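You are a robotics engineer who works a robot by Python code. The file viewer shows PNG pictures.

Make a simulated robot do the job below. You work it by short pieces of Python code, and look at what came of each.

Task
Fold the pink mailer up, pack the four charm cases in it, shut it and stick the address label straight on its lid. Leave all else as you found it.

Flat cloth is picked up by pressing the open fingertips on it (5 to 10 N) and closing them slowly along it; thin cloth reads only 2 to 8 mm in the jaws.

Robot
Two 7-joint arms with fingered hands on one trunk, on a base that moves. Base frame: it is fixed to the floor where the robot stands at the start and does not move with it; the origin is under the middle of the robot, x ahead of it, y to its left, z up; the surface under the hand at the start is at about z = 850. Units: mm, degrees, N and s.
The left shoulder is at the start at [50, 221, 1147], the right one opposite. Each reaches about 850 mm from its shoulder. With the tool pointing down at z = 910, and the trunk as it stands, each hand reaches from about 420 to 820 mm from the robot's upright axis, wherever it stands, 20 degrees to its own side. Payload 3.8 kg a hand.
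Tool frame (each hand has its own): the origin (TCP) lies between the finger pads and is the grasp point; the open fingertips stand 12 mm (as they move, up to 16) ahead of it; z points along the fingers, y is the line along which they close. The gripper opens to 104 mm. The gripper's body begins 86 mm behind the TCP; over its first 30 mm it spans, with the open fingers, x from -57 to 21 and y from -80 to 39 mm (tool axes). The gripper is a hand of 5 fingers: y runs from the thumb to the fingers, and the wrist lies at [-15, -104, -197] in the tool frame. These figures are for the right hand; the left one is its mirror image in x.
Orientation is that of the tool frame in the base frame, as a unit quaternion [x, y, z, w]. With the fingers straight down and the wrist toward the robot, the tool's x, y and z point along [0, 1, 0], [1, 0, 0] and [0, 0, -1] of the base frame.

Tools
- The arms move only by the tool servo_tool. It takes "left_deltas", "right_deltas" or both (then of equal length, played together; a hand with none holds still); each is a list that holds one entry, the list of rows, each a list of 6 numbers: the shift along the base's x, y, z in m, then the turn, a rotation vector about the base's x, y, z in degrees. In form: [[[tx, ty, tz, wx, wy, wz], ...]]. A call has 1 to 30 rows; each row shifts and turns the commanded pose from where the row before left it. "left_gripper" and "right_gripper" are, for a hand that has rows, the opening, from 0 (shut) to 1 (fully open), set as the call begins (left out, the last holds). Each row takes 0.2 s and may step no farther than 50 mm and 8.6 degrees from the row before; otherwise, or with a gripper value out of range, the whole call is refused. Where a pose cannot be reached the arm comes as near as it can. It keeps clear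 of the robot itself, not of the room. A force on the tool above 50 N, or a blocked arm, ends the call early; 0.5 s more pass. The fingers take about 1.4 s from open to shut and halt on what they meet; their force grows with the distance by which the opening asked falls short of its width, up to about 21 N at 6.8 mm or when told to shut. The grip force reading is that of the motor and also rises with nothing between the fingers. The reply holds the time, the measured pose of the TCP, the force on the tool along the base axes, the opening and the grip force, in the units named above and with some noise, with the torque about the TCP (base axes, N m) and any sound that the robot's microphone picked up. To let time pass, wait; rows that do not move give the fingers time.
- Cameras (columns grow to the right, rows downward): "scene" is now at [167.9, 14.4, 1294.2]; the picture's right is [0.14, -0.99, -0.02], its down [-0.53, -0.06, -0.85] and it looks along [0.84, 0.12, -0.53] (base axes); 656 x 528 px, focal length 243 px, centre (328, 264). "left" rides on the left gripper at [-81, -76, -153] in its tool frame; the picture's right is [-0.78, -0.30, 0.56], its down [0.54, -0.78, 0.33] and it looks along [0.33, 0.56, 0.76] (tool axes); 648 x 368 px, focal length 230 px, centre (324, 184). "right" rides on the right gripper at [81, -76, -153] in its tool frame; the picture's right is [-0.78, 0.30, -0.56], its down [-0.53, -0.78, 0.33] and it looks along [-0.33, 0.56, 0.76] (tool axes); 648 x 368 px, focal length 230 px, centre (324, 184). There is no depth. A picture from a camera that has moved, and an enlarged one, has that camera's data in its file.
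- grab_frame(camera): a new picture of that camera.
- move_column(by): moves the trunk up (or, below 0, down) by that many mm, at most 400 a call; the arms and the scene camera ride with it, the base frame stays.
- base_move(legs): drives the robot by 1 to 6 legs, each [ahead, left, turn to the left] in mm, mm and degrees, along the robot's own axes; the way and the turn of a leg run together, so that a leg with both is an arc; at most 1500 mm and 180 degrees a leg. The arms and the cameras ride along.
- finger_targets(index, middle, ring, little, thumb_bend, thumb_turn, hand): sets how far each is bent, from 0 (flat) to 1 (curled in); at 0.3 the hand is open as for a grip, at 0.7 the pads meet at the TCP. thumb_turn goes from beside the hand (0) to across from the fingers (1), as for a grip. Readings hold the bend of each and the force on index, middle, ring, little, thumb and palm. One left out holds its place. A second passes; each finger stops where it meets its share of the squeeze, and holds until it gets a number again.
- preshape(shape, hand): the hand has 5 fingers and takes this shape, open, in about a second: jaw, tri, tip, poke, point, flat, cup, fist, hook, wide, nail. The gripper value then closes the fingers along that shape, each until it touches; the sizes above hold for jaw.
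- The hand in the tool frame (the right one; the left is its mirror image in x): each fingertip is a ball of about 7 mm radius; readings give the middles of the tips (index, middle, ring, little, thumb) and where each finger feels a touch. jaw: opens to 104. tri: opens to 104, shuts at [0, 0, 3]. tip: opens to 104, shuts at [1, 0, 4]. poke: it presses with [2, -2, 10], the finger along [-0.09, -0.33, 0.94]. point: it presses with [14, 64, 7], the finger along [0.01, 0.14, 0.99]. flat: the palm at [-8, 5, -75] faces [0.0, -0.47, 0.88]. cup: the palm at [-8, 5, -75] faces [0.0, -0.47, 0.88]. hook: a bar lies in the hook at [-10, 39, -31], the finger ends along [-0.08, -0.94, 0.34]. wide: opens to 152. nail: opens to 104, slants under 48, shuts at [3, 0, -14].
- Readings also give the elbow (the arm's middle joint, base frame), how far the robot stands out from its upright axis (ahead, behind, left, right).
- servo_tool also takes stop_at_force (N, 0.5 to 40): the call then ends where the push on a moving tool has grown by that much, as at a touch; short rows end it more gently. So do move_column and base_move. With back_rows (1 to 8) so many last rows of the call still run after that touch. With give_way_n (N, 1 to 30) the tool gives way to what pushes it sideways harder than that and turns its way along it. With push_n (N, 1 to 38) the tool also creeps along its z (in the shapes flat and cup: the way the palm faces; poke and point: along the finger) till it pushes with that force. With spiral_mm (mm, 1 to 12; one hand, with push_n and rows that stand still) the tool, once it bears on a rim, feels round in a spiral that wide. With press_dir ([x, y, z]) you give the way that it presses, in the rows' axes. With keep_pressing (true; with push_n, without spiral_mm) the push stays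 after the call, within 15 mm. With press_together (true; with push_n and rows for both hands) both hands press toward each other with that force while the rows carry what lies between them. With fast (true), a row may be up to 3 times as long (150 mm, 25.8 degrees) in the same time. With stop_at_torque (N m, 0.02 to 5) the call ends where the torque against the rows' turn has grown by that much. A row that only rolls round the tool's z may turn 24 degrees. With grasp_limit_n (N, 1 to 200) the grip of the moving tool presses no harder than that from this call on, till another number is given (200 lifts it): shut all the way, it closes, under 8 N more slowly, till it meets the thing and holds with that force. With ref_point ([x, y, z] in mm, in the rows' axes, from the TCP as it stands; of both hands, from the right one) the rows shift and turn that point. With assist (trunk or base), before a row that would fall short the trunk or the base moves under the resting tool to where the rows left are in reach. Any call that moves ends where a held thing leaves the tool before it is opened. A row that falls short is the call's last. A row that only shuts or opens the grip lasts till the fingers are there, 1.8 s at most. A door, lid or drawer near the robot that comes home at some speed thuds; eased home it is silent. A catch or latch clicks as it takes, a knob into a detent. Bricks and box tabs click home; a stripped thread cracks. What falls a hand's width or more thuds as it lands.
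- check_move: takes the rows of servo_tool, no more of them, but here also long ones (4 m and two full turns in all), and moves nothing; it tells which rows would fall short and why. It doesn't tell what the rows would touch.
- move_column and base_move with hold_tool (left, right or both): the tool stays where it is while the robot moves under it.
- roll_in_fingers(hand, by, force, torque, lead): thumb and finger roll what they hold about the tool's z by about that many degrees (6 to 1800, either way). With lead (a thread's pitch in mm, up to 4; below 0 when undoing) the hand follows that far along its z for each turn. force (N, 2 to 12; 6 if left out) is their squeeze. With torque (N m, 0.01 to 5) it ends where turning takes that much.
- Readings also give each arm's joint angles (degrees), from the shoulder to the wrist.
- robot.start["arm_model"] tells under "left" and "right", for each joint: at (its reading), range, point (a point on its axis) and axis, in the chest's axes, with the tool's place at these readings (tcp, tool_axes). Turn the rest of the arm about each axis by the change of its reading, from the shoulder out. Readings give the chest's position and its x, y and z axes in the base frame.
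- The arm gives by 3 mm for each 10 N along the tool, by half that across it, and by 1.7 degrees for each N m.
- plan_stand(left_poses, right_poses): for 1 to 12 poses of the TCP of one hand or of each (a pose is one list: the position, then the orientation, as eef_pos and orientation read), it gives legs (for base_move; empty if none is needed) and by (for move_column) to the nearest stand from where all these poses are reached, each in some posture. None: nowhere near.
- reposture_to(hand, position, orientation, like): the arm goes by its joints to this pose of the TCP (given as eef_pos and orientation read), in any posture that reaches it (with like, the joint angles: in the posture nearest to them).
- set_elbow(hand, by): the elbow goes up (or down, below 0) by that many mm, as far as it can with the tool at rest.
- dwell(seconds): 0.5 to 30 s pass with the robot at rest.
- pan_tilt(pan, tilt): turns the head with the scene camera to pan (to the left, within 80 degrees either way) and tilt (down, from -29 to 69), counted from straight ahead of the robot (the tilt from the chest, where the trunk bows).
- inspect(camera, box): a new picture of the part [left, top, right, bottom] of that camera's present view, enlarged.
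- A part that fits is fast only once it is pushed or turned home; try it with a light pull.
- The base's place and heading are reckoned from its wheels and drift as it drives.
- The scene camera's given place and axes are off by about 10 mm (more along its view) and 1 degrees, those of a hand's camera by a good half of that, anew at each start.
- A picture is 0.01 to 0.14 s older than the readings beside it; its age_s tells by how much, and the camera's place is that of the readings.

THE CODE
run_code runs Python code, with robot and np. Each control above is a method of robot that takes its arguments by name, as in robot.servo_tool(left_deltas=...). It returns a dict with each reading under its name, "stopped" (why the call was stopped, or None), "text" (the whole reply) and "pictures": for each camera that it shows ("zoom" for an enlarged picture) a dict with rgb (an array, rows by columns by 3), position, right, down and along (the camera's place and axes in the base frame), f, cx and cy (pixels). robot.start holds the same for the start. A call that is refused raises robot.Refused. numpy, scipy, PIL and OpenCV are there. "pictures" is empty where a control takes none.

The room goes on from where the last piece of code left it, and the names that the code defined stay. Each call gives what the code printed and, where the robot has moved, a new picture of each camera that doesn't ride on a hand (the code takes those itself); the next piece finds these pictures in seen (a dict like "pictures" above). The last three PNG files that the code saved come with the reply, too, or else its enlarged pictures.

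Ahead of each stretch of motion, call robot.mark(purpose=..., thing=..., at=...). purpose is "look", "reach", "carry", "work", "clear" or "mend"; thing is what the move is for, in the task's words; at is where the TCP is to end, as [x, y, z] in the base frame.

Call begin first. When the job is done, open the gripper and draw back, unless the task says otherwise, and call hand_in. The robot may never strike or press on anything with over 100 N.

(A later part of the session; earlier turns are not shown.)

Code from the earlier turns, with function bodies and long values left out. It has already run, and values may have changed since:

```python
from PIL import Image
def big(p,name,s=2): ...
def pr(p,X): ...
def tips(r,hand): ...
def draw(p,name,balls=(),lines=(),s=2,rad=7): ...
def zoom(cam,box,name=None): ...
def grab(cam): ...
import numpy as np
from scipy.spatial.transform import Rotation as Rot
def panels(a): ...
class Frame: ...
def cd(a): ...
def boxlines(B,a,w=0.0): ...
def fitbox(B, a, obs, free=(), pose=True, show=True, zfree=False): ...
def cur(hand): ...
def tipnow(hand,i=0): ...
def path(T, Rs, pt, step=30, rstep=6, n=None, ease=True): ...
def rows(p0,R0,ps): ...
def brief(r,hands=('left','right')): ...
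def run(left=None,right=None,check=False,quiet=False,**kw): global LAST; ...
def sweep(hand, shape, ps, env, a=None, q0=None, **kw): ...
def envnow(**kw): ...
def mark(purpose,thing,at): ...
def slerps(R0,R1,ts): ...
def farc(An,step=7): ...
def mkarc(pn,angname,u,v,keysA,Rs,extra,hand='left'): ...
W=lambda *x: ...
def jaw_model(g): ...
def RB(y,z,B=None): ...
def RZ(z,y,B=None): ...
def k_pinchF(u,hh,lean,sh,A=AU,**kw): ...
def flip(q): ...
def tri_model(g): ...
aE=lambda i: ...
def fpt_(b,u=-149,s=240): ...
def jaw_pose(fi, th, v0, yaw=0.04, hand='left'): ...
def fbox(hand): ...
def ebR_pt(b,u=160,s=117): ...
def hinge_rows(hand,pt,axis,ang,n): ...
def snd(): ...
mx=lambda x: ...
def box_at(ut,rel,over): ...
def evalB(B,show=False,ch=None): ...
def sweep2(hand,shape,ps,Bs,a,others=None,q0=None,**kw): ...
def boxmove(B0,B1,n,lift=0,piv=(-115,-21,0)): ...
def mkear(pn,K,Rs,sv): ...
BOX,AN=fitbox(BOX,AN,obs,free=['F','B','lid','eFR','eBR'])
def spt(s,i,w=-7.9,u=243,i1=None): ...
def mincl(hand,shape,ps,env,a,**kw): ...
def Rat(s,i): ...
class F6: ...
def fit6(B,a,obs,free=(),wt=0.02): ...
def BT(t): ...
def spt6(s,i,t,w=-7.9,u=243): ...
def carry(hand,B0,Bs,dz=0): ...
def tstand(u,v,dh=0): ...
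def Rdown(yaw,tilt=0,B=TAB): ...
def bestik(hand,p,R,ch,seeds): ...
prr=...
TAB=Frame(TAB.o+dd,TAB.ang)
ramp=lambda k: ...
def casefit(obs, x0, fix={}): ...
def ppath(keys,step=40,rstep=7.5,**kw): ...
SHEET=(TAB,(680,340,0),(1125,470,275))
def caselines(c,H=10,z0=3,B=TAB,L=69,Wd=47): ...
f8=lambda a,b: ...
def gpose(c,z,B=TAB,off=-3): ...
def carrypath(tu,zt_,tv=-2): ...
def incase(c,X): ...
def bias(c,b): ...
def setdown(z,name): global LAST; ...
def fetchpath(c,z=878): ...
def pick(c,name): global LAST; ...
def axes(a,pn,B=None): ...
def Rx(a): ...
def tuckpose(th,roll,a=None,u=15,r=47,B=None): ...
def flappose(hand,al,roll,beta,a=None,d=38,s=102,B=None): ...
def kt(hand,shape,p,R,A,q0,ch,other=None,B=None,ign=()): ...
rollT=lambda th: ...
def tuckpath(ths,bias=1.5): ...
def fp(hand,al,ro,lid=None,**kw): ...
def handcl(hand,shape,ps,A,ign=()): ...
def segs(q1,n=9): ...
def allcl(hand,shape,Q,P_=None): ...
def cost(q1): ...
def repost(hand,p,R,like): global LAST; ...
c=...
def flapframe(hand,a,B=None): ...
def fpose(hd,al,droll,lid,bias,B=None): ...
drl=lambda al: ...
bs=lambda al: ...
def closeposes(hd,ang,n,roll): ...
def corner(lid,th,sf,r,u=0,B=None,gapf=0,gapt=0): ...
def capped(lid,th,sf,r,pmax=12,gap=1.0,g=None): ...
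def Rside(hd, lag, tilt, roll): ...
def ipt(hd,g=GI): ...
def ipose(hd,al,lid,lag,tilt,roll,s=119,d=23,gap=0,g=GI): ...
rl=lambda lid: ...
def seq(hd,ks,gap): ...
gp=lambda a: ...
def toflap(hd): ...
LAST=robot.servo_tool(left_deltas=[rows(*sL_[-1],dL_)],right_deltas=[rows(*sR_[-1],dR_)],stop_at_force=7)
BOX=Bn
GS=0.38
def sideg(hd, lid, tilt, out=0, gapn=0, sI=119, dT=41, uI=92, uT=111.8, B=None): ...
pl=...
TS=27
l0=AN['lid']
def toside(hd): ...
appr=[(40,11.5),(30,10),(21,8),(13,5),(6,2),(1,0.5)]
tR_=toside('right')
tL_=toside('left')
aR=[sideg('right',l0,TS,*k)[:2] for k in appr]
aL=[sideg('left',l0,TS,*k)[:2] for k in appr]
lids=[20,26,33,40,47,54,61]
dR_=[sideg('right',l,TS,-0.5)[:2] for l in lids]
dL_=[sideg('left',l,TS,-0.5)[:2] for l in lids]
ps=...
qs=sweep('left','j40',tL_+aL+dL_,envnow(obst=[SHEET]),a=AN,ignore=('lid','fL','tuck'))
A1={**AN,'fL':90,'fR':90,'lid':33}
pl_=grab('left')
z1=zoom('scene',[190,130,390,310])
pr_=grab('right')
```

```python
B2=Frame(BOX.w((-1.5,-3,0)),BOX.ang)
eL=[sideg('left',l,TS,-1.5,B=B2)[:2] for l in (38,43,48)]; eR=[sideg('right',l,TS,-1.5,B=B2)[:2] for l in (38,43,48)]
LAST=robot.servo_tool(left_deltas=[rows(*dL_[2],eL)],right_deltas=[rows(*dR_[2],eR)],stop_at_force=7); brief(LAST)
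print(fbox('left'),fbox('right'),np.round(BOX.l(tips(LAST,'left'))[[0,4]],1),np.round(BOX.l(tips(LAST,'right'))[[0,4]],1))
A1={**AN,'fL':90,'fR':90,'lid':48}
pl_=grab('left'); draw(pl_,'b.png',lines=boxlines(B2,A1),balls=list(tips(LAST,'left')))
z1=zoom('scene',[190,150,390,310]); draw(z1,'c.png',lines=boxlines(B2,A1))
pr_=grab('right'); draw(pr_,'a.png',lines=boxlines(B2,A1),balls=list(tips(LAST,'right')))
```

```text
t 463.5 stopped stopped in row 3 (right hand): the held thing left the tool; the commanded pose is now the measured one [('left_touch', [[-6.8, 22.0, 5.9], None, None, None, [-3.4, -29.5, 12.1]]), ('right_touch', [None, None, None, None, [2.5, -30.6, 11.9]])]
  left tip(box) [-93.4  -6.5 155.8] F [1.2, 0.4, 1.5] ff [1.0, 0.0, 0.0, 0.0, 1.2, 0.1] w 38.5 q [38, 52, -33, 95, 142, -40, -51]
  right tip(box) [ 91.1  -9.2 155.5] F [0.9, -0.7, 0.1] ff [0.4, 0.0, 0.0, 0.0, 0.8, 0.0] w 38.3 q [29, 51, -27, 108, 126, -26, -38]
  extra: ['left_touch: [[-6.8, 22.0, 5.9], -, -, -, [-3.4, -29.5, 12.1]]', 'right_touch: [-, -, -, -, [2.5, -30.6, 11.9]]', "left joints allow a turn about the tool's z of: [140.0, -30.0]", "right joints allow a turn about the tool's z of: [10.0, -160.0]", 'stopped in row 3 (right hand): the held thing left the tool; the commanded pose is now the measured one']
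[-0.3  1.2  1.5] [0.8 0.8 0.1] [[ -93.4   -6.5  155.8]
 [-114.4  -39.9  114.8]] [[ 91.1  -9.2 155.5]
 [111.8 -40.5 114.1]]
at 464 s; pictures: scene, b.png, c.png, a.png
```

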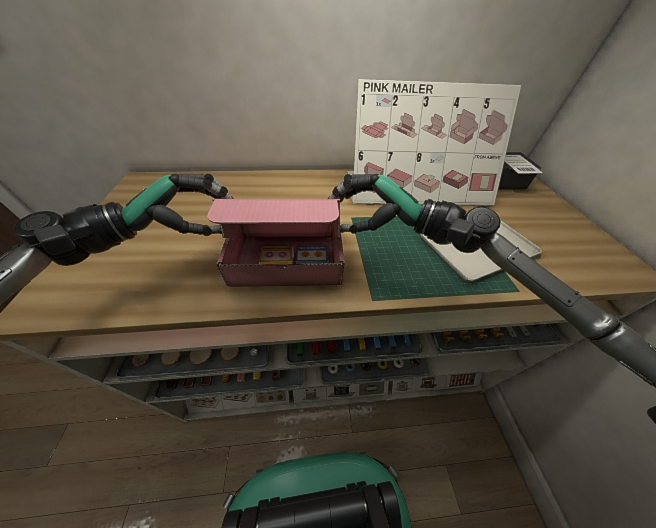

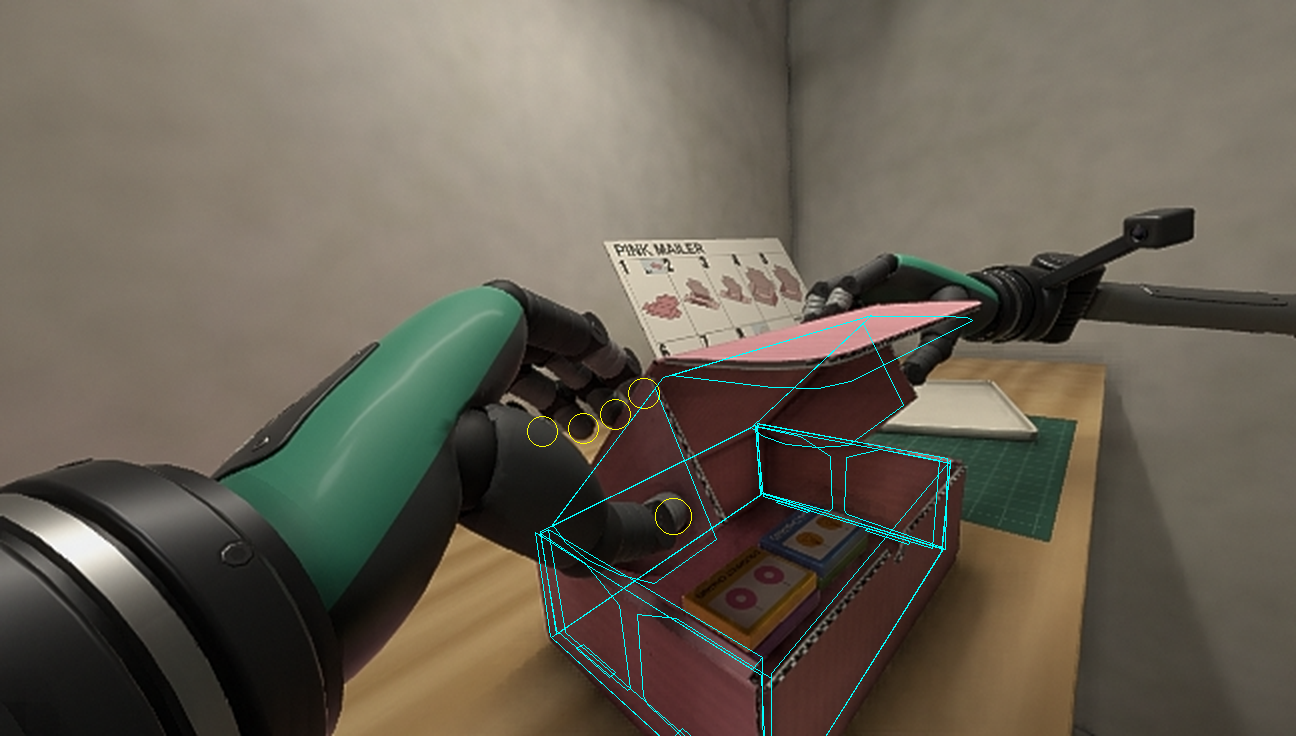

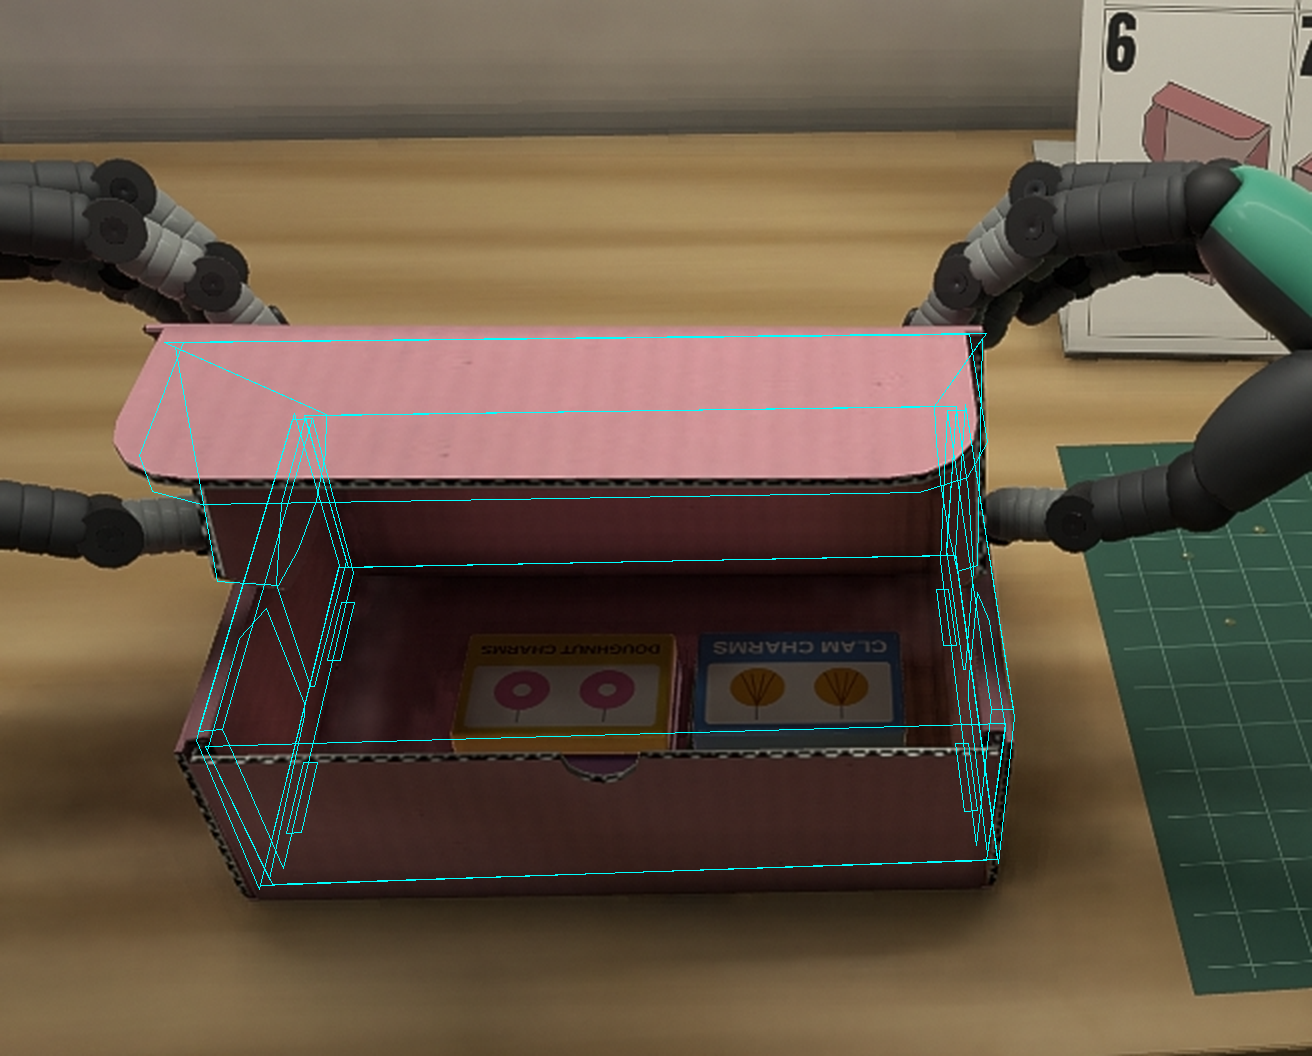

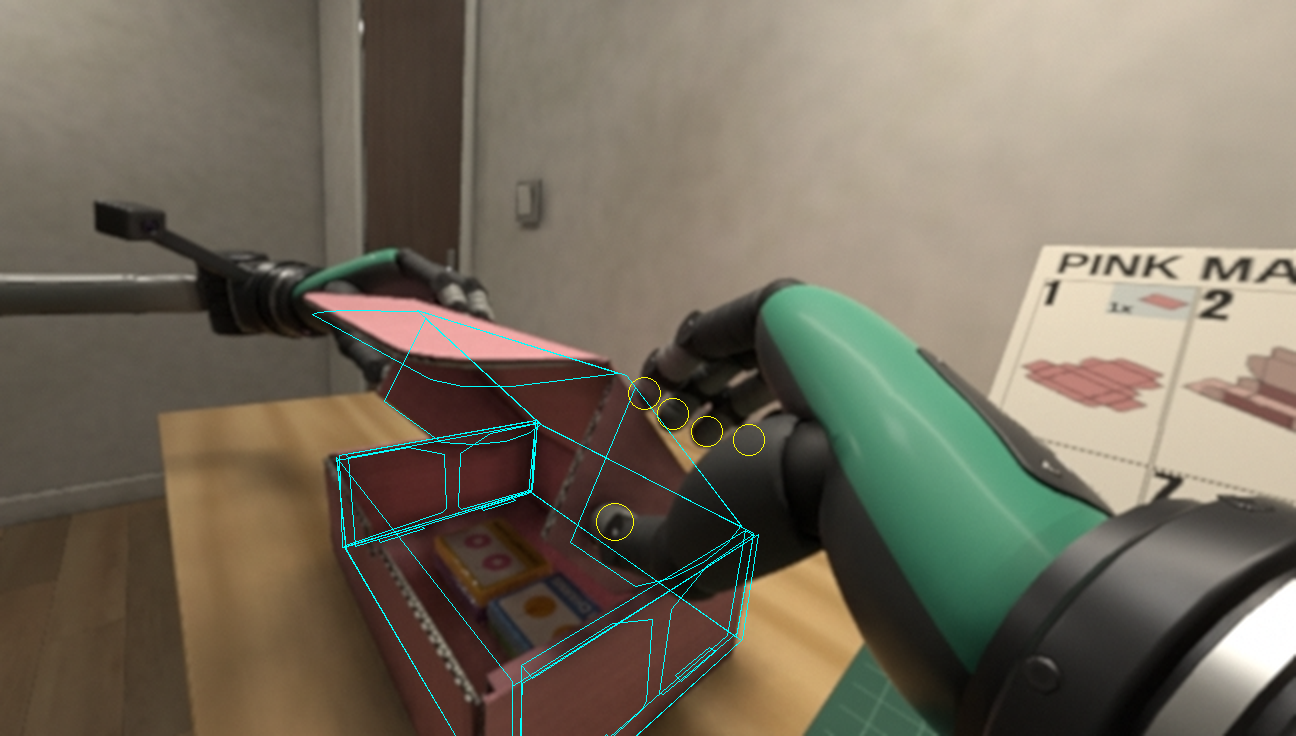

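```python
import inspect as _i
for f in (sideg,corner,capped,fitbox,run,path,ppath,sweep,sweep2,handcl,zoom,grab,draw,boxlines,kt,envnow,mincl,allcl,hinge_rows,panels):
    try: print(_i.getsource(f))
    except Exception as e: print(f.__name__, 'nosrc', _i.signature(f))
print(AN)
```

```text
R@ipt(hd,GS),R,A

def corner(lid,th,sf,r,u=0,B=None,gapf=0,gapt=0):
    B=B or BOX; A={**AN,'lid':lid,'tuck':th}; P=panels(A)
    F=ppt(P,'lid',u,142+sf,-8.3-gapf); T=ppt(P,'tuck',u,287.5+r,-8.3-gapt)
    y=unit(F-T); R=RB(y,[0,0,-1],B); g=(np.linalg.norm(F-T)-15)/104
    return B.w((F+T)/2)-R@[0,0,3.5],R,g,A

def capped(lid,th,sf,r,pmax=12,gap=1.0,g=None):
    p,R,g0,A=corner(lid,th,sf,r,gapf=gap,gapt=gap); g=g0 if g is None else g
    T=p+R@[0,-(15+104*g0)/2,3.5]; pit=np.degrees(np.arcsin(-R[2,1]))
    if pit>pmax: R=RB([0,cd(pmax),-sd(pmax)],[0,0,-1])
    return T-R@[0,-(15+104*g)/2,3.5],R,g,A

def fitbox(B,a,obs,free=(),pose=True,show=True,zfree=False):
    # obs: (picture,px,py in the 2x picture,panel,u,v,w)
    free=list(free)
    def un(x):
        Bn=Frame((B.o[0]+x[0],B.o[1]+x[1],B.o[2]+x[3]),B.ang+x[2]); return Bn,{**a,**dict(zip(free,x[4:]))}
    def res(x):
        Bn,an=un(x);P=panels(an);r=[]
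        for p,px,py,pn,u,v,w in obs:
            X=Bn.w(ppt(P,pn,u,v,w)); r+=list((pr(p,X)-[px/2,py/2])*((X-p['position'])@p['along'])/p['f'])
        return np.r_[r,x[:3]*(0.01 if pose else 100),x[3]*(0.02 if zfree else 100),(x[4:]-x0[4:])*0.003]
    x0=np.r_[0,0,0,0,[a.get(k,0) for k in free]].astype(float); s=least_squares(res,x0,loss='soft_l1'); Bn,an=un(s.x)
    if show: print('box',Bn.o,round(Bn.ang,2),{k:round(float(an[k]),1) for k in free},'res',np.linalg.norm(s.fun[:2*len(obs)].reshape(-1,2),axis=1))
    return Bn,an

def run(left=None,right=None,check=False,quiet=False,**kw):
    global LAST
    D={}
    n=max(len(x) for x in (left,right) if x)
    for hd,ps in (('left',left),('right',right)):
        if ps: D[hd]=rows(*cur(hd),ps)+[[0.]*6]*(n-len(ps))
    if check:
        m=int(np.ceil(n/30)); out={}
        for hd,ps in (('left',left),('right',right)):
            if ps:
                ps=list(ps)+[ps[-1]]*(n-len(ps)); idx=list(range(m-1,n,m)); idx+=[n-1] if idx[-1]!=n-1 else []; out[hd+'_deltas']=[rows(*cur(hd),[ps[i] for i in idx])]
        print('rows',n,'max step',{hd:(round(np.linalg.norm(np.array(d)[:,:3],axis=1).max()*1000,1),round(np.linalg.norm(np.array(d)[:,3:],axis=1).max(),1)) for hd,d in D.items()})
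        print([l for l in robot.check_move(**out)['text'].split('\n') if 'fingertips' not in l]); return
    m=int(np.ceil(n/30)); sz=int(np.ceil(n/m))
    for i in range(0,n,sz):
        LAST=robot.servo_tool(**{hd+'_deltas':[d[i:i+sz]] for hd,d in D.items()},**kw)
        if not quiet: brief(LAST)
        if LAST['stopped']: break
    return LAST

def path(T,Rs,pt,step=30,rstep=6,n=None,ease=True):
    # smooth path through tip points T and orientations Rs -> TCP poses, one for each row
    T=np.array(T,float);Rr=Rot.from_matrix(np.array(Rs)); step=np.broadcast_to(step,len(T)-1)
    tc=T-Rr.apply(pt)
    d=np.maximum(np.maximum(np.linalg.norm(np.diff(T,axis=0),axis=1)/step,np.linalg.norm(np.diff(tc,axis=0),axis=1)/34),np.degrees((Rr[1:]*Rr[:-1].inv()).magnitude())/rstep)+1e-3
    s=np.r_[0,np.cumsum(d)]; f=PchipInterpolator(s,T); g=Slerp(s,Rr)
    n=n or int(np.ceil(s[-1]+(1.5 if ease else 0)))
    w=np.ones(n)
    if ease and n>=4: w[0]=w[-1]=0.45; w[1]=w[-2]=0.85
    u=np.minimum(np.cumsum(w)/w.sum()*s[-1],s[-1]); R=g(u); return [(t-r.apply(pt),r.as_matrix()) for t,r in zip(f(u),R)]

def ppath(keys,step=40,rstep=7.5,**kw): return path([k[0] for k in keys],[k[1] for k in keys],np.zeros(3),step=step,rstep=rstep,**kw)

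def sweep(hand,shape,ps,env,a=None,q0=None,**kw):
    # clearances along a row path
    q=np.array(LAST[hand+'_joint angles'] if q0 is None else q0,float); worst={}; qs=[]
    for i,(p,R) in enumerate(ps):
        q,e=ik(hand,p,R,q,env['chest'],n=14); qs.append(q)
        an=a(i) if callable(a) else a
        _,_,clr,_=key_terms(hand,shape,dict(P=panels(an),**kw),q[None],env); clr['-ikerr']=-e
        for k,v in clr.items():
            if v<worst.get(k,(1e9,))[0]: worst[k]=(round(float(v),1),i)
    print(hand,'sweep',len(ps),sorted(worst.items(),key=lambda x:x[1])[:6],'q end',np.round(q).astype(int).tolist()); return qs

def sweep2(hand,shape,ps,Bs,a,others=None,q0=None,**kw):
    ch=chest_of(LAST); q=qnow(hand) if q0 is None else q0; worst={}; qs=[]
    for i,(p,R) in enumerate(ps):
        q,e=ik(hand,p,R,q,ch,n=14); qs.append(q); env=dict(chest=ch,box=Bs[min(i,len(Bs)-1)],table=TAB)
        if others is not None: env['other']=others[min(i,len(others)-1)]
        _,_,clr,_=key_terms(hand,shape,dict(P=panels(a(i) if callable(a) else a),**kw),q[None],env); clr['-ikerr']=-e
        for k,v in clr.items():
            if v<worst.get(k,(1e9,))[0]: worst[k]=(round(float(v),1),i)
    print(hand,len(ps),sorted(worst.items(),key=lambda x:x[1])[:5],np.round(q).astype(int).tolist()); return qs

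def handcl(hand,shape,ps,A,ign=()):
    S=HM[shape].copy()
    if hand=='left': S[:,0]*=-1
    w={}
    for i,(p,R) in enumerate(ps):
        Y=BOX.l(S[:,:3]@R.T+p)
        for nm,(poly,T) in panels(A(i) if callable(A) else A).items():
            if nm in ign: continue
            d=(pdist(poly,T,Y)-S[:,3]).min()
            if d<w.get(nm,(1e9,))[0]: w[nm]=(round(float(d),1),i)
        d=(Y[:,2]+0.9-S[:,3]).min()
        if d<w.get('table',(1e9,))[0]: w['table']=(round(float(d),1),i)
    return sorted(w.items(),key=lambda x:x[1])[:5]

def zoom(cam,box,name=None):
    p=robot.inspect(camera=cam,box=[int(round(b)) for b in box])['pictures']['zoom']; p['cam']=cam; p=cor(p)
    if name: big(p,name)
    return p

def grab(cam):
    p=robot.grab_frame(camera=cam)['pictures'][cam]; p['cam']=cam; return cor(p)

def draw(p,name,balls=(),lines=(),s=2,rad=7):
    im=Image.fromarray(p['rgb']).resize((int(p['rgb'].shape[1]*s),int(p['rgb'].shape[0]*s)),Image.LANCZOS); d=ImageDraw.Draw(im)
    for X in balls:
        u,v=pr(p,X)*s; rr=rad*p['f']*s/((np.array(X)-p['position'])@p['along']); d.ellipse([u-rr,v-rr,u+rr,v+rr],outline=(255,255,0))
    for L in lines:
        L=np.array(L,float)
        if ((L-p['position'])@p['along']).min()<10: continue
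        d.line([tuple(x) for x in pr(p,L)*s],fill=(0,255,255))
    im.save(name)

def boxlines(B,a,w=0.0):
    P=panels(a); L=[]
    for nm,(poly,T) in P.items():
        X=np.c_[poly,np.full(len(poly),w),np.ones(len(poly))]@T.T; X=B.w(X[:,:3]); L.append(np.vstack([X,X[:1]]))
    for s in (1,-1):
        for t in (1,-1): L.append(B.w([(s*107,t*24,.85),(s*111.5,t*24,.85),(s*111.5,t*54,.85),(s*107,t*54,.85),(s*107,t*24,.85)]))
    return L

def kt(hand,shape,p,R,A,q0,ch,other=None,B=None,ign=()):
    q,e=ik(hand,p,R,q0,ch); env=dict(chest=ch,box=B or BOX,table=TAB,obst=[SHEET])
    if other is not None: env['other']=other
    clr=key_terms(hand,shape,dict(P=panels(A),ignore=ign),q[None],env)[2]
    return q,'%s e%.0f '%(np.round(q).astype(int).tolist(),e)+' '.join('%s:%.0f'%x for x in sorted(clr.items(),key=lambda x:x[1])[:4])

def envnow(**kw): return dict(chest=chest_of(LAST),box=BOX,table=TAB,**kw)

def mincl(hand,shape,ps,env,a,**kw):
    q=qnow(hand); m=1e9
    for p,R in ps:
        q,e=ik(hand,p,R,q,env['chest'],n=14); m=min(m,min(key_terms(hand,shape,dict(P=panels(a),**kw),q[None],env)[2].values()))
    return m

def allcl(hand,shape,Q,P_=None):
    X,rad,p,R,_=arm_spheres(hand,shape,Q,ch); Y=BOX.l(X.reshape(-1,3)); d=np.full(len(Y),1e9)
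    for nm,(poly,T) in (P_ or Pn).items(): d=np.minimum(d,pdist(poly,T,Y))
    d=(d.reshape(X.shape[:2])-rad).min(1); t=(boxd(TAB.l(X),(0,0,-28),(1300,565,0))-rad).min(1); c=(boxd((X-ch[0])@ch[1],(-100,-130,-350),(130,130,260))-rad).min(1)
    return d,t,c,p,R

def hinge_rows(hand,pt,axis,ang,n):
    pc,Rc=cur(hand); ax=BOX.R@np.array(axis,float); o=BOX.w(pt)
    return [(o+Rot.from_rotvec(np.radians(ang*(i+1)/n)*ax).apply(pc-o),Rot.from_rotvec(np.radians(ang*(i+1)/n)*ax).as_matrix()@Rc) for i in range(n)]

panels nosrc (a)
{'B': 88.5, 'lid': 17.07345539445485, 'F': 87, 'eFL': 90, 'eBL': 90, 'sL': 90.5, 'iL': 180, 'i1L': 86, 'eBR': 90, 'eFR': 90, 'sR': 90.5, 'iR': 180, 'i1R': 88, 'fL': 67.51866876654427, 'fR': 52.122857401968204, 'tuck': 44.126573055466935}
at 464 s; pictures: none, as the robot has not moved
```

```python
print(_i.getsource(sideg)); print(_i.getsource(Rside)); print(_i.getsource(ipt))
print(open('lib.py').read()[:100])
A=sideg('left',45,B=B2)[2]; print(A)
ps=grab('scene'); c=pr(ps,B2.w((0,0,90))); print(c)
zs=zoom('scene',[c[0]-82,c[1]-66,c[0]+82,c[1]+66]); draw(zs,'a.png',lines=boxlines(B2,A))
big(zs,'b.png')
pl=grab('left'); prr=grab('right')
draw(pl,'l.png',lines=boxlines(B2,A)); draw(prr,'r.png',lines=boxlines(B2,A))
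im=Image.new('RGB',(1296,1472)); im.paste(Image.open('l.png'),(0,0)); im.paste(Image.open('r.png'),(0,736)); im.save('c.png')
```

```text
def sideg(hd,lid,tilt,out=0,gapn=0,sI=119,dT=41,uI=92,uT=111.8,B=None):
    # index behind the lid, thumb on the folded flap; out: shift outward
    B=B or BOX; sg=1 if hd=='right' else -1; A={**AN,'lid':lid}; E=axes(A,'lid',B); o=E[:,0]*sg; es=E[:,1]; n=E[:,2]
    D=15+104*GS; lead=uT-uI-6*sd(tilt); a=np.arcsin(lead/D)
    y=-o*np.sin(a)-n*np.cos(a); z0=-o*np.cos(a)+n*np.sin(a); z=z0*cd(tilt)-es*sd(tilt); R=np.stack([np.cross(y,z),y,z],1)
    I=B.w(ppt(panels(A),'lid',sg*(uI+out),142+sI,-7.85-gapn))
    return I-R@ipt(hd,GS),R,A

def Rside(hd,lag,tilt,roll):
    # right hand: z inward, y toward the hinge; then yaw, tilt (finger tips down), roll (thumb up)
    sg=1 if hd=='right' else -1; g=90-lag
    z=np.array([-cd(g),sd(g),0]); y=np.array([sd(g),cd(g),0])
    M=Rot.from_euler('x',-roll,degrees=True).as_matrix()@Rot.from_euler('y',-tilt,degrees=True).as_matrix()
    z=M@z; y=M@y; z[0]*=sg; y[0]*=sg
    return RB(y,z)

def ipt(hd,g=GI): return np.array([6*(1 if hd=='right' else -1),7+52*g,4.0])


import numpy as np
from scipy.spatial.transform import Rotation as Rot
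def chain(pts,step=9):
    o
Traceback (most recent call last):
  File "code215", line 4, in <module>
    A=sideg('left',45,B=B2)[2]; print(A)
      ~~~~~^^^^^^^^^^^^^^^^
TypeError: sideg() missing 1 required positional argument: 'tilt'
at 464 s; pictures: none, as the robot has not moved
```

```python
A={**AN,'lid':45,'fL':90,'fR':90}
ps=grab('scene'); c=pr(ps,B2.w((0,0,90))); print(c)
zs=zoom('scene',[c[0]-82,c[1]-66,c[0]+82,c[1]+66]); draw(zs,'a.png',lines=boxlines(B2,A))
big(zs,'b.png')
pl=grab('left'); prr=grab('right')
draw(pl,'l.png',lines=boxlines(B2,A)); draw(prr,'r.png',lines=boxlines(B2,A))
im=Image.new('RGB',(1296,1472)); im.paste(Image.open('l.png'),(0,0)); im.paste(Image.open('r.png'),(0,736)); im.save('c.png')
```

```text
[284.3 225.9]
at 464 s; pictures: l.png, r.png, c.png
```

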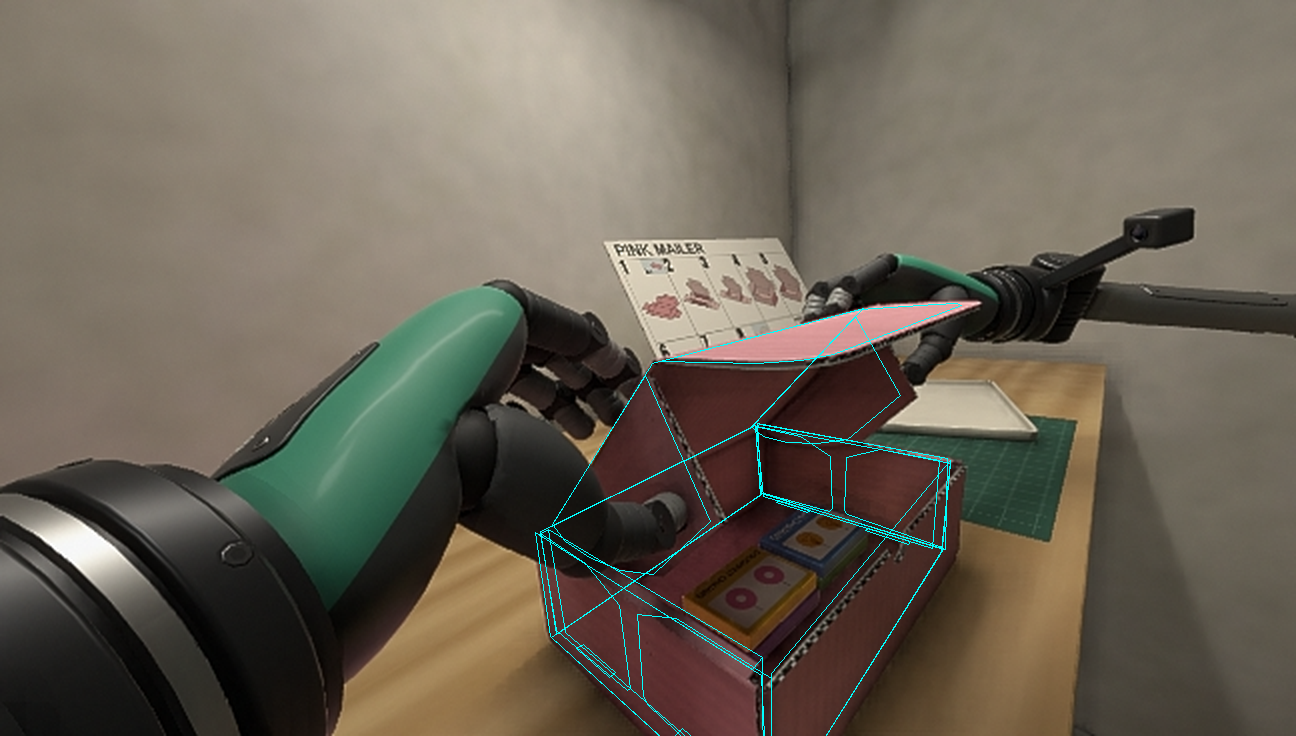

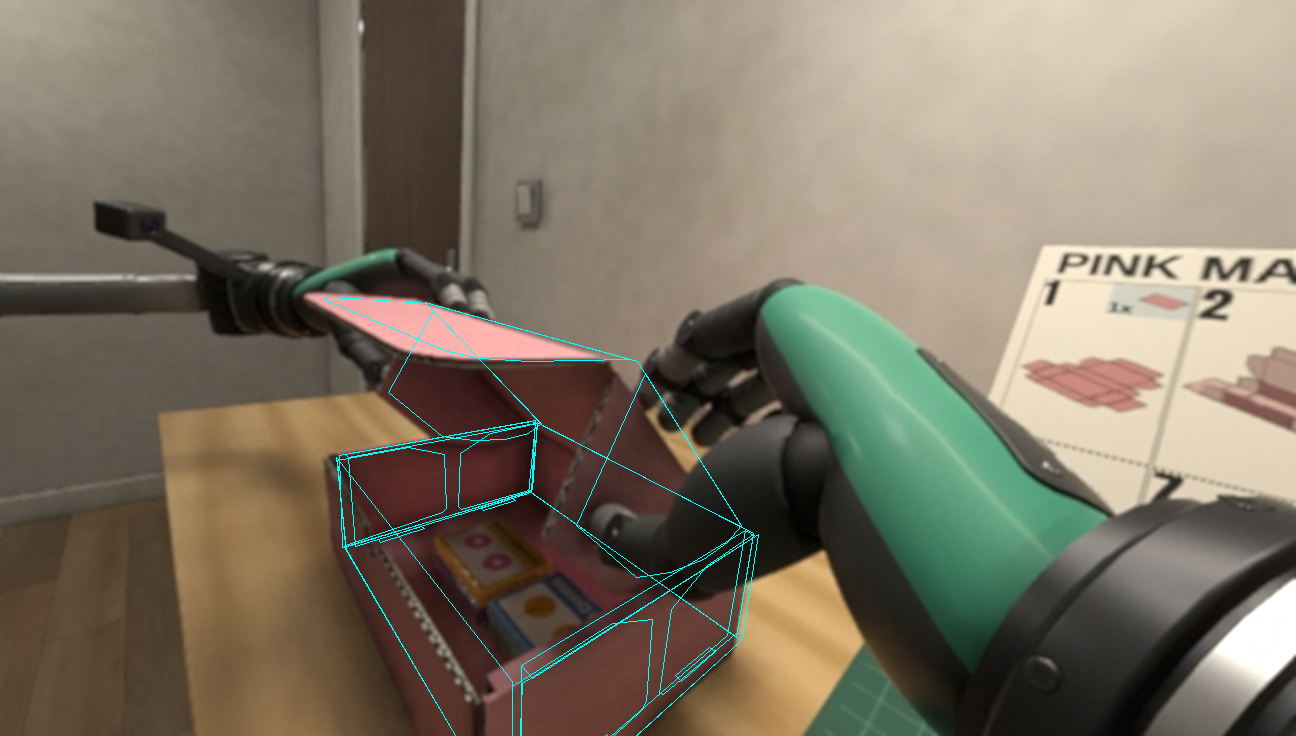

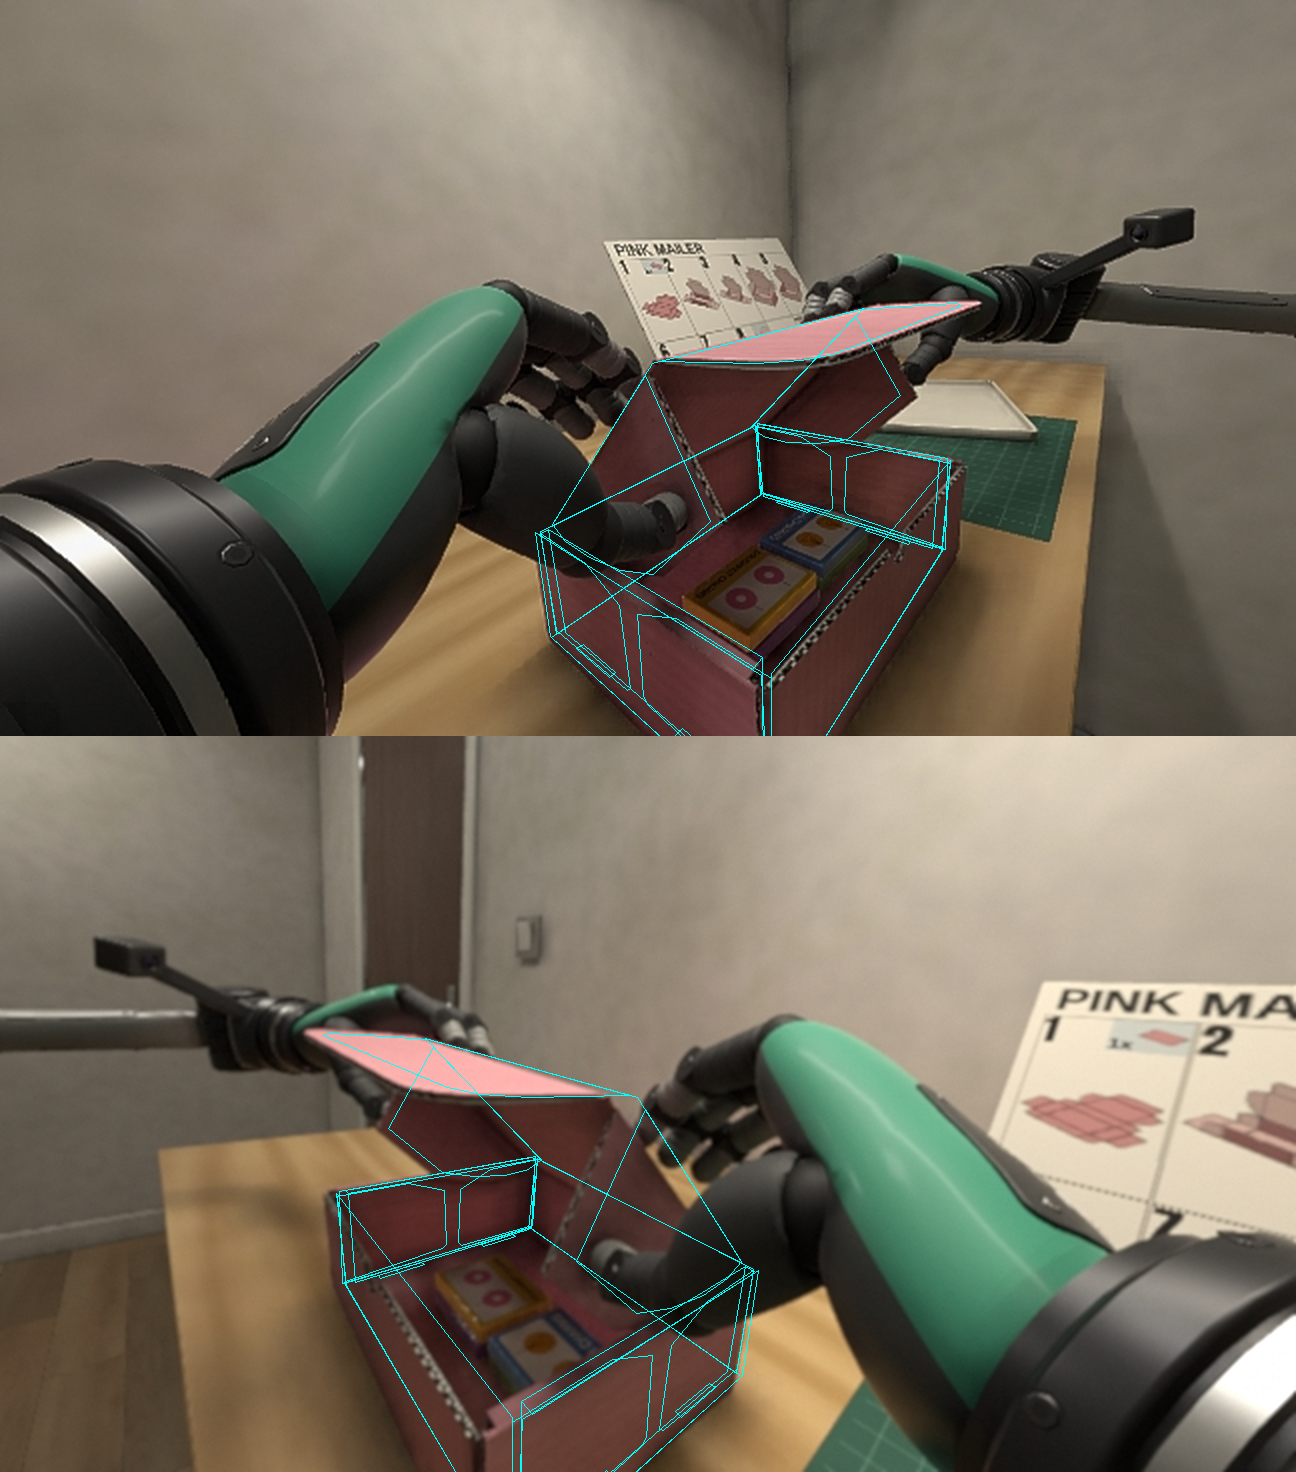

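View a.png

```text
The path a.png is not an absolute path, it should start with `/`. Maybe you meant /a.png?
```

```python
import os; print(os.getcwd())
draw(zs,'a.png',lines=boxlines(B2,A))
big(zs,'b.png')
for k,v in panels(A).items(): print(k,np.round(v[0],1).tolist())
```

```text
/workdir/runs/start0
base [[-116.0, -74.0], [116.0, -74.0], [116.0, 74.0], [-116.0, 74.0]]
F [[-112.5, -143.0], [112.5, -143.0], [112.5, -74.0], [-112.5, -74.0]]
B [[-112.5, 74.0], [112.5, 74.0], [112.5, 142.0], [-112.5, 142.0]]
lid [[-104.5, 142.0], [104.5, 142.0], [104.5, 287.5], [-104.5, 287.5]]
tuck [[-100.0, 287.5], [100.0, 287.5], [100.0, 333.0], [94.0, 346.0], [82.0, 351.0], [-82.0, 351.0], [-94.0, 346.0], [-100.0, 333.0]]
eFR [[112.5, -77.0], [179.0, -77.0], [182.0, -80.0], [182.0, -126.0], [157.0, -139.0], [112.5, -141.0]]
eBR [[112.5, 77.0], [179.0, 77.0], [182.0, 80.0], [182.0, 126.0], [157.0, 139.0], [112.5, 141.0]]
fR [[104.5, 144.0], [118.0, 148.0], [135.0, 162.0], [152.0, 184.0], [164.0, 207.0], [164.0, 260.0], [104.5, 280.0]]
sR [[116.0, -75.5], [185.0, -75.5], [185.0, 75.5], [116.0, 75.5]]
tR [[185.0, -72.0], [191.5, -72.0], [191.5, 72.0], [185.0, 72.0]]
iR [[191.5, -72.0], [259.0, -69.0], [259.0, 69.0], [191.5, 72.0]]
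eFL [[-112.5, -77.0], [-179.0, -77.0], [-182.0, -80.0], [-182.0, -126.0], [-157.0, -139.0], [-112.5, -141.0]]
eBL [[-112.5, 77.0], [-179.0, 77.0], [-182.0, 80.0], [-182.0, 126.0], [-157.0, 139.0], [-112.5, 141.0]]
fL [[-104.5, 144.0], [-118.0, 148.0], [-135.0, 162.0], [-152.0, 184.0], [-164.0, 207.0], [-164.0, 260.0], [-104.5, 280.0]]
sL [[-116.0, -75.5], [-185.0, -75.5], [-185.0, 75.5], [-116.0, 75.5]]
tL [[-185.0, -72.0], [-191.5, -72.0], [-191.5, 72.0], [-185.0, 72.0]]
iL [[-191.5, -72.0], [-259.0, -69.0], [-259.0, 69.0], [-191.5, 72.0]]
at 464 s; pictures: a.png, b.png
```

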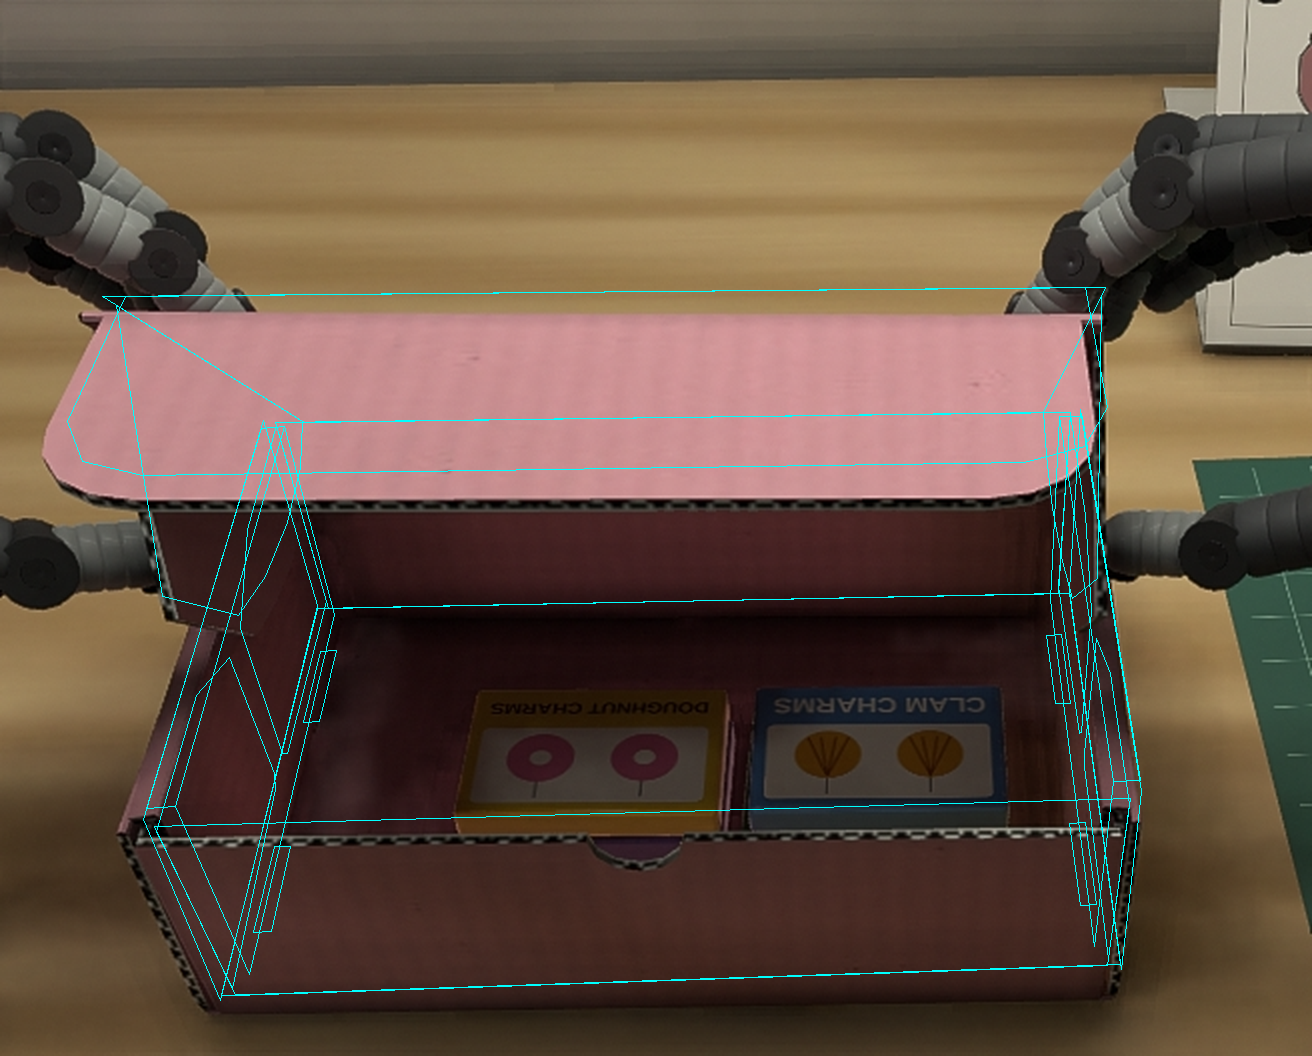

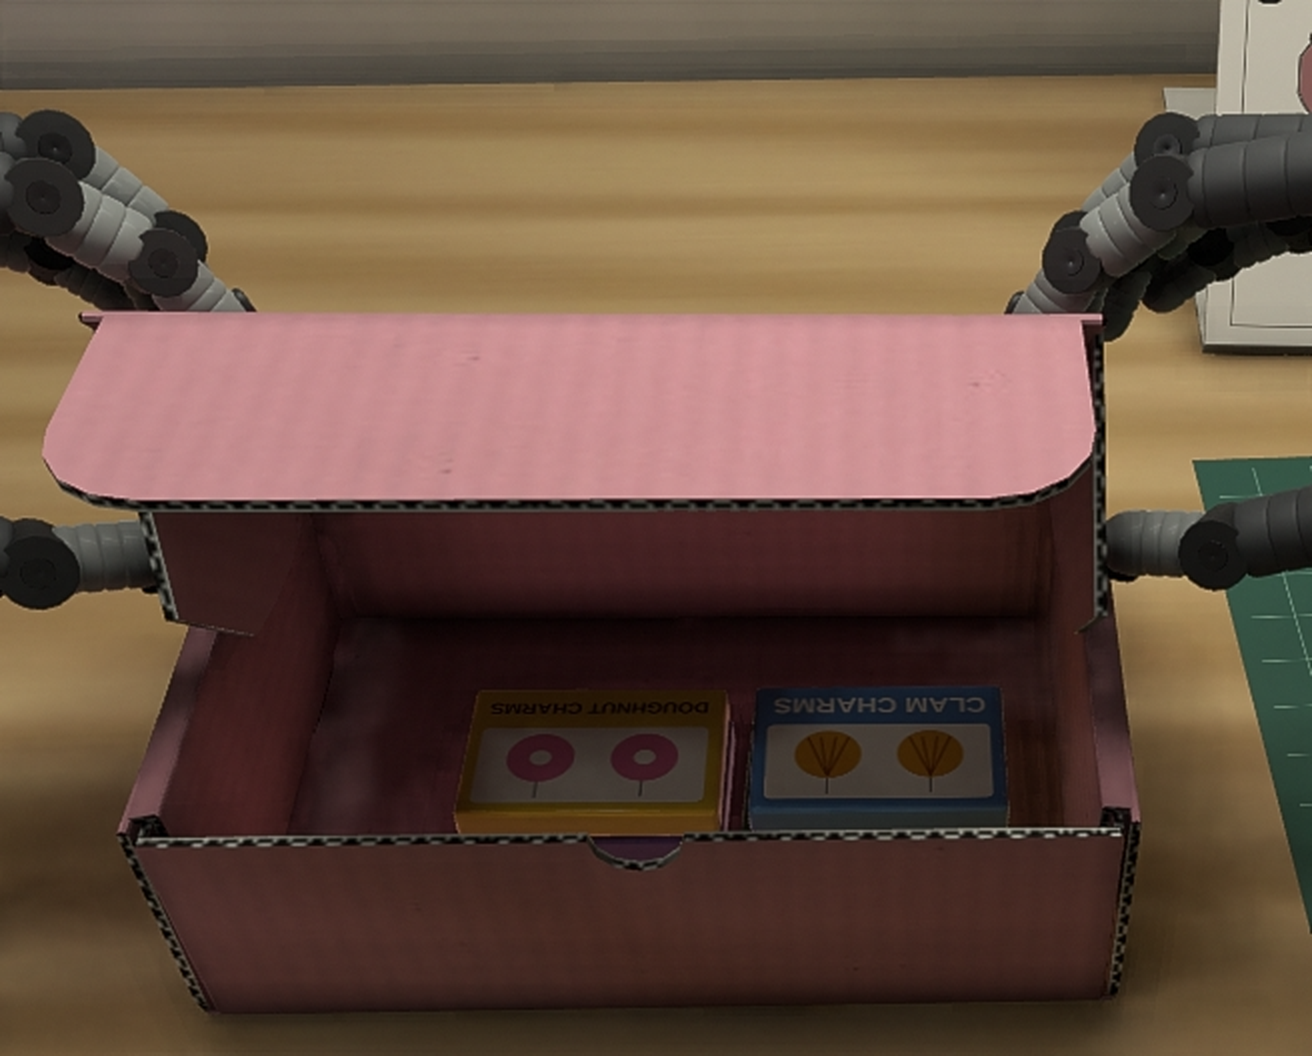

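```python
obs=[(zs,137,843,'F',-112.5,-143,0),(zs,1121,831,'F',112.5,-143,0),(zs,80,317,'lid',-104.5,287.5,0),(zs,1103,318,'lid',104.5,287.5,0),
(zs,203,1010,'sL',-116,-75.5,0),(zs,1112,995,'sR',116,-75.5,0),(zs,170,618,'fL',-164,260,0),(zs,1102,615,'fR',164,260,0),
(zs,120,833,'sL',-185,-75.5,0),(zs,1137,822,'sR',185,-75.5,0),(zs,140,502,'tuck',-82,351,0),(zs,995,502,'tuck',82,351,0),
(pl,654,362,'lid',-104.5,287.5,0),(pl,725,517,'fL',-164,260,0),(pl,916,396,'fR',164,260,0),(pl,765,688,'F',-112.5,-143,0),
(prr,478,702,'F',112.5,-143,0),(prr,545,535,'fR',164,260,0),(prr,378,390,'fL',-164,260,0)]
B3,A3=fitbox(B2,A,obs,free=('lid','tuck','fL','fR','F'))
print(BOX.l(B3.o),B3.ang-BOX.ang)
B3s,A3s=fitbox(B2,A,obs[:12],free=('lid','tuck','fL','fR'))
print(BOX.l(B3s.o),B3s.ang-BOX.ang)
for hd in ('left','right'):
    print(hd,np.round(B3.l(tips(hd)),1) if callable(tips) else None)
    p,R,_=sideg(hd,45,TS,out=-1.5,B=B3); pc,Rc=cur(hd); print(B3.R.T@(pc-p), np.degrees(Rot.from_matrix(Rc@R.T).magnitude()))
print(LAST['text'])
```

```text
box [510.8 233.5 850.9] 3.92 {'lid': 45.0, 'tuck': 45.9, 'fL': 95.1, 'fR': 87.7, 'F': 87.3} res [0.9 0.2 2.1 0.7 1.3 2.  1.7 1.5 0.8 1.5 4.2 2.4 1.8 2.1 1.2 3.9 3.1 2.6 3.4]
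[ -3.  -10.7   0. ] -1.578541767666322
box [511.7 233.8 850.9] 4.16 {'lid': 45.7, 'tuck': 43.7, 'fL': 94.7, 'fR': 87.2} res [0.8 0.6 1.5 0.8 1.  0.9 0.5 0.8 0.9 1.2 4.3 2.6]
[-3.1 -9.8  0. ] -1.33676254026408
Traceback (most recent call last):
  File "code218", line 12, in <module>
    print(hd,np.round(B3.l(tips(hd)),1) if callable(tips) else None)
                           ~~~~^^^^
TypeError: tips() missing 1 required positional argument: 'hand'
at 464 s; pictures: none, as the robot has not moved
```

```python
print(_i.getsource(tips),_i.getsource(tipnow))
B3=Frame((511.3,233.7,850.9),4.1)
P3=panels({**AN,'lid':45.5,'fL':90,'fR':90})
for hd in ('left','right'):
    T=B3.l(np.array(tips(LAST,hd))); print(hd,np.round(T,1).tolist())
    Ti=np.linalg.inv(P3['lid'][1]); print(' in lid',np.round((np.c_[T,np.ones(5)]@Ti.T)[:,:3]-[0,142,0],1).tolist())
    p,R,_=sideg(hd,45.5,TS,out=-1.5,B=B3); pc,Rc=cur(hd); print(B3.R.T@(pc-p), np.degrees(Rot.from_matrix(Rc@R.T).magnitude()))
print(LAST['text'])
```

```text
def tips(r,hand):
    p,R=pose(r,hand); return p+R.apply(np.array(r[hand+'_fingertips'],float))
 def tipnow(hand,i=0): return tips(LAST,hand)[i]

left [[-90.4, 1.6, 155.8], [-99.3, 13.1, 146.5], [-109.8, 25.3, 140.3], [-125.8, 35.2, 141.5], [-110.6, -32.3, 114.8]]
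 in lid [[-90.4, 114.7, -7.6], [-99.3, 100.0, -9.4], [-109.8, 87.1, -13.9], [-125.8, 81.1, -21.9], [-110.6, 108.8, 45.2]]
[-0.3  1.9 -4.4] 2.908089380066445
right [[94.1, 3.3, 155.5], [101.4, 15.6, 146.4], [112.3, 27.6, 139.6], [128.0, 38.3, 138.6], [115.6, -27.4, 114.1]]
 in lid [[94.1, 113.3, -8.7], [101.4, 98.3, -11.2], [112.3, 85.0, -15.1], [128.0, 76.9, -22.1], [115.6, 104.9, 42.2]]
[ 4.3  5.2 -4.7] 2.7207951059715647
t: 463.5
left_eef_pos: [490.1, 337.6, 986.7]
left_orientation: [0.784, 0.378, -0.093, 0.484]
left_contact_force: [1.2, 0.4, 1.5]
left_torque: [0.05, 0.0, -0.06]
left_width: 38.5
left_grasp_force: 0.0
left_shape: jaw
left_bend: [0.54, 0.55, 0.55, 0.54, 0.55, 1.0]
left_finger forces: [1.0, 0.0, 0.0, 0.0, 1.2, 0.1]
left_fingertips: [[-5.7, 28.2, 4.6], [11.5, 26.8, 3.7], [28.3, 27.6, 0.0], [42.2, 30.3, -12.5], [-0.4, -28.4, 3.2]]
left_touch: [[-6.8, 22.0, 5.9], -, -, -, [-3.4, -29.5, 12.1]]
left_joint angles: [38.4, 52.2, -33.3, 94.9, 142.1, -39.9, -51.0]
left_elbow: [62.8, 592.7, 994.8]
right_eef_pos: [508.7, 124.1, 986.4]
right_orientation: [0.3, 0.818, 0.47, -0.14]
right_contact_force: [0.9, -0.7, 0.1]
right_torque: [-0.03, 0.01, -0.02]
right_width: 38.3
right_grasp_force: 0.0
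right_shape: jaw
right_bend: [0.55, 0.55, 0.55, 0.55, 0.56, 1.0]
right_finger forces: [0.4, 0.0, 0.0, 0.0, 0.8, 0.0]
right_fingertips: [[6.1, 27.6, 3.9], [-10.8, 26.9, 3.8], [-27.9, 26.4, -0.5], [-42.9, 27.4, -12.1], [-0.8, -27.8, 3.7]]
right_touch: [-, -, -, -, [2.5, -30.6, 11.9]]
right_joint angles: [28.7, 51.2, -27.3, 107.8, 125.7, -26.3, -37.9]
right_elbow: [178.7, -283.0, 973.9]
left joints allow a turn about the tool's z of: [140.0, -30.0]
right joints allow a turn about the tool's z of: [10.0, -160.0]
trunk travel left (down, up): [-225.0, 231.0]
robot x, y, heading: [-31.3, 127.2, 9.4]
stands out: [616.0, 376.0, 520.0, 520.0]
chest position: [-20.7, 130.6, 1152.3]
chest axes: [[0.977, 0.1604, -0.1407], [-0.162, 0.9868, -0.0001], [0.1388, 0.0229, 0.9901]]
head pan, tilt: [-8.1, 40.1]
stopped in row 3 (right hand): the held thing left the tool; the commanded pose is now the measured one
at 464 s; pictures: none, as the robot has not moved
```

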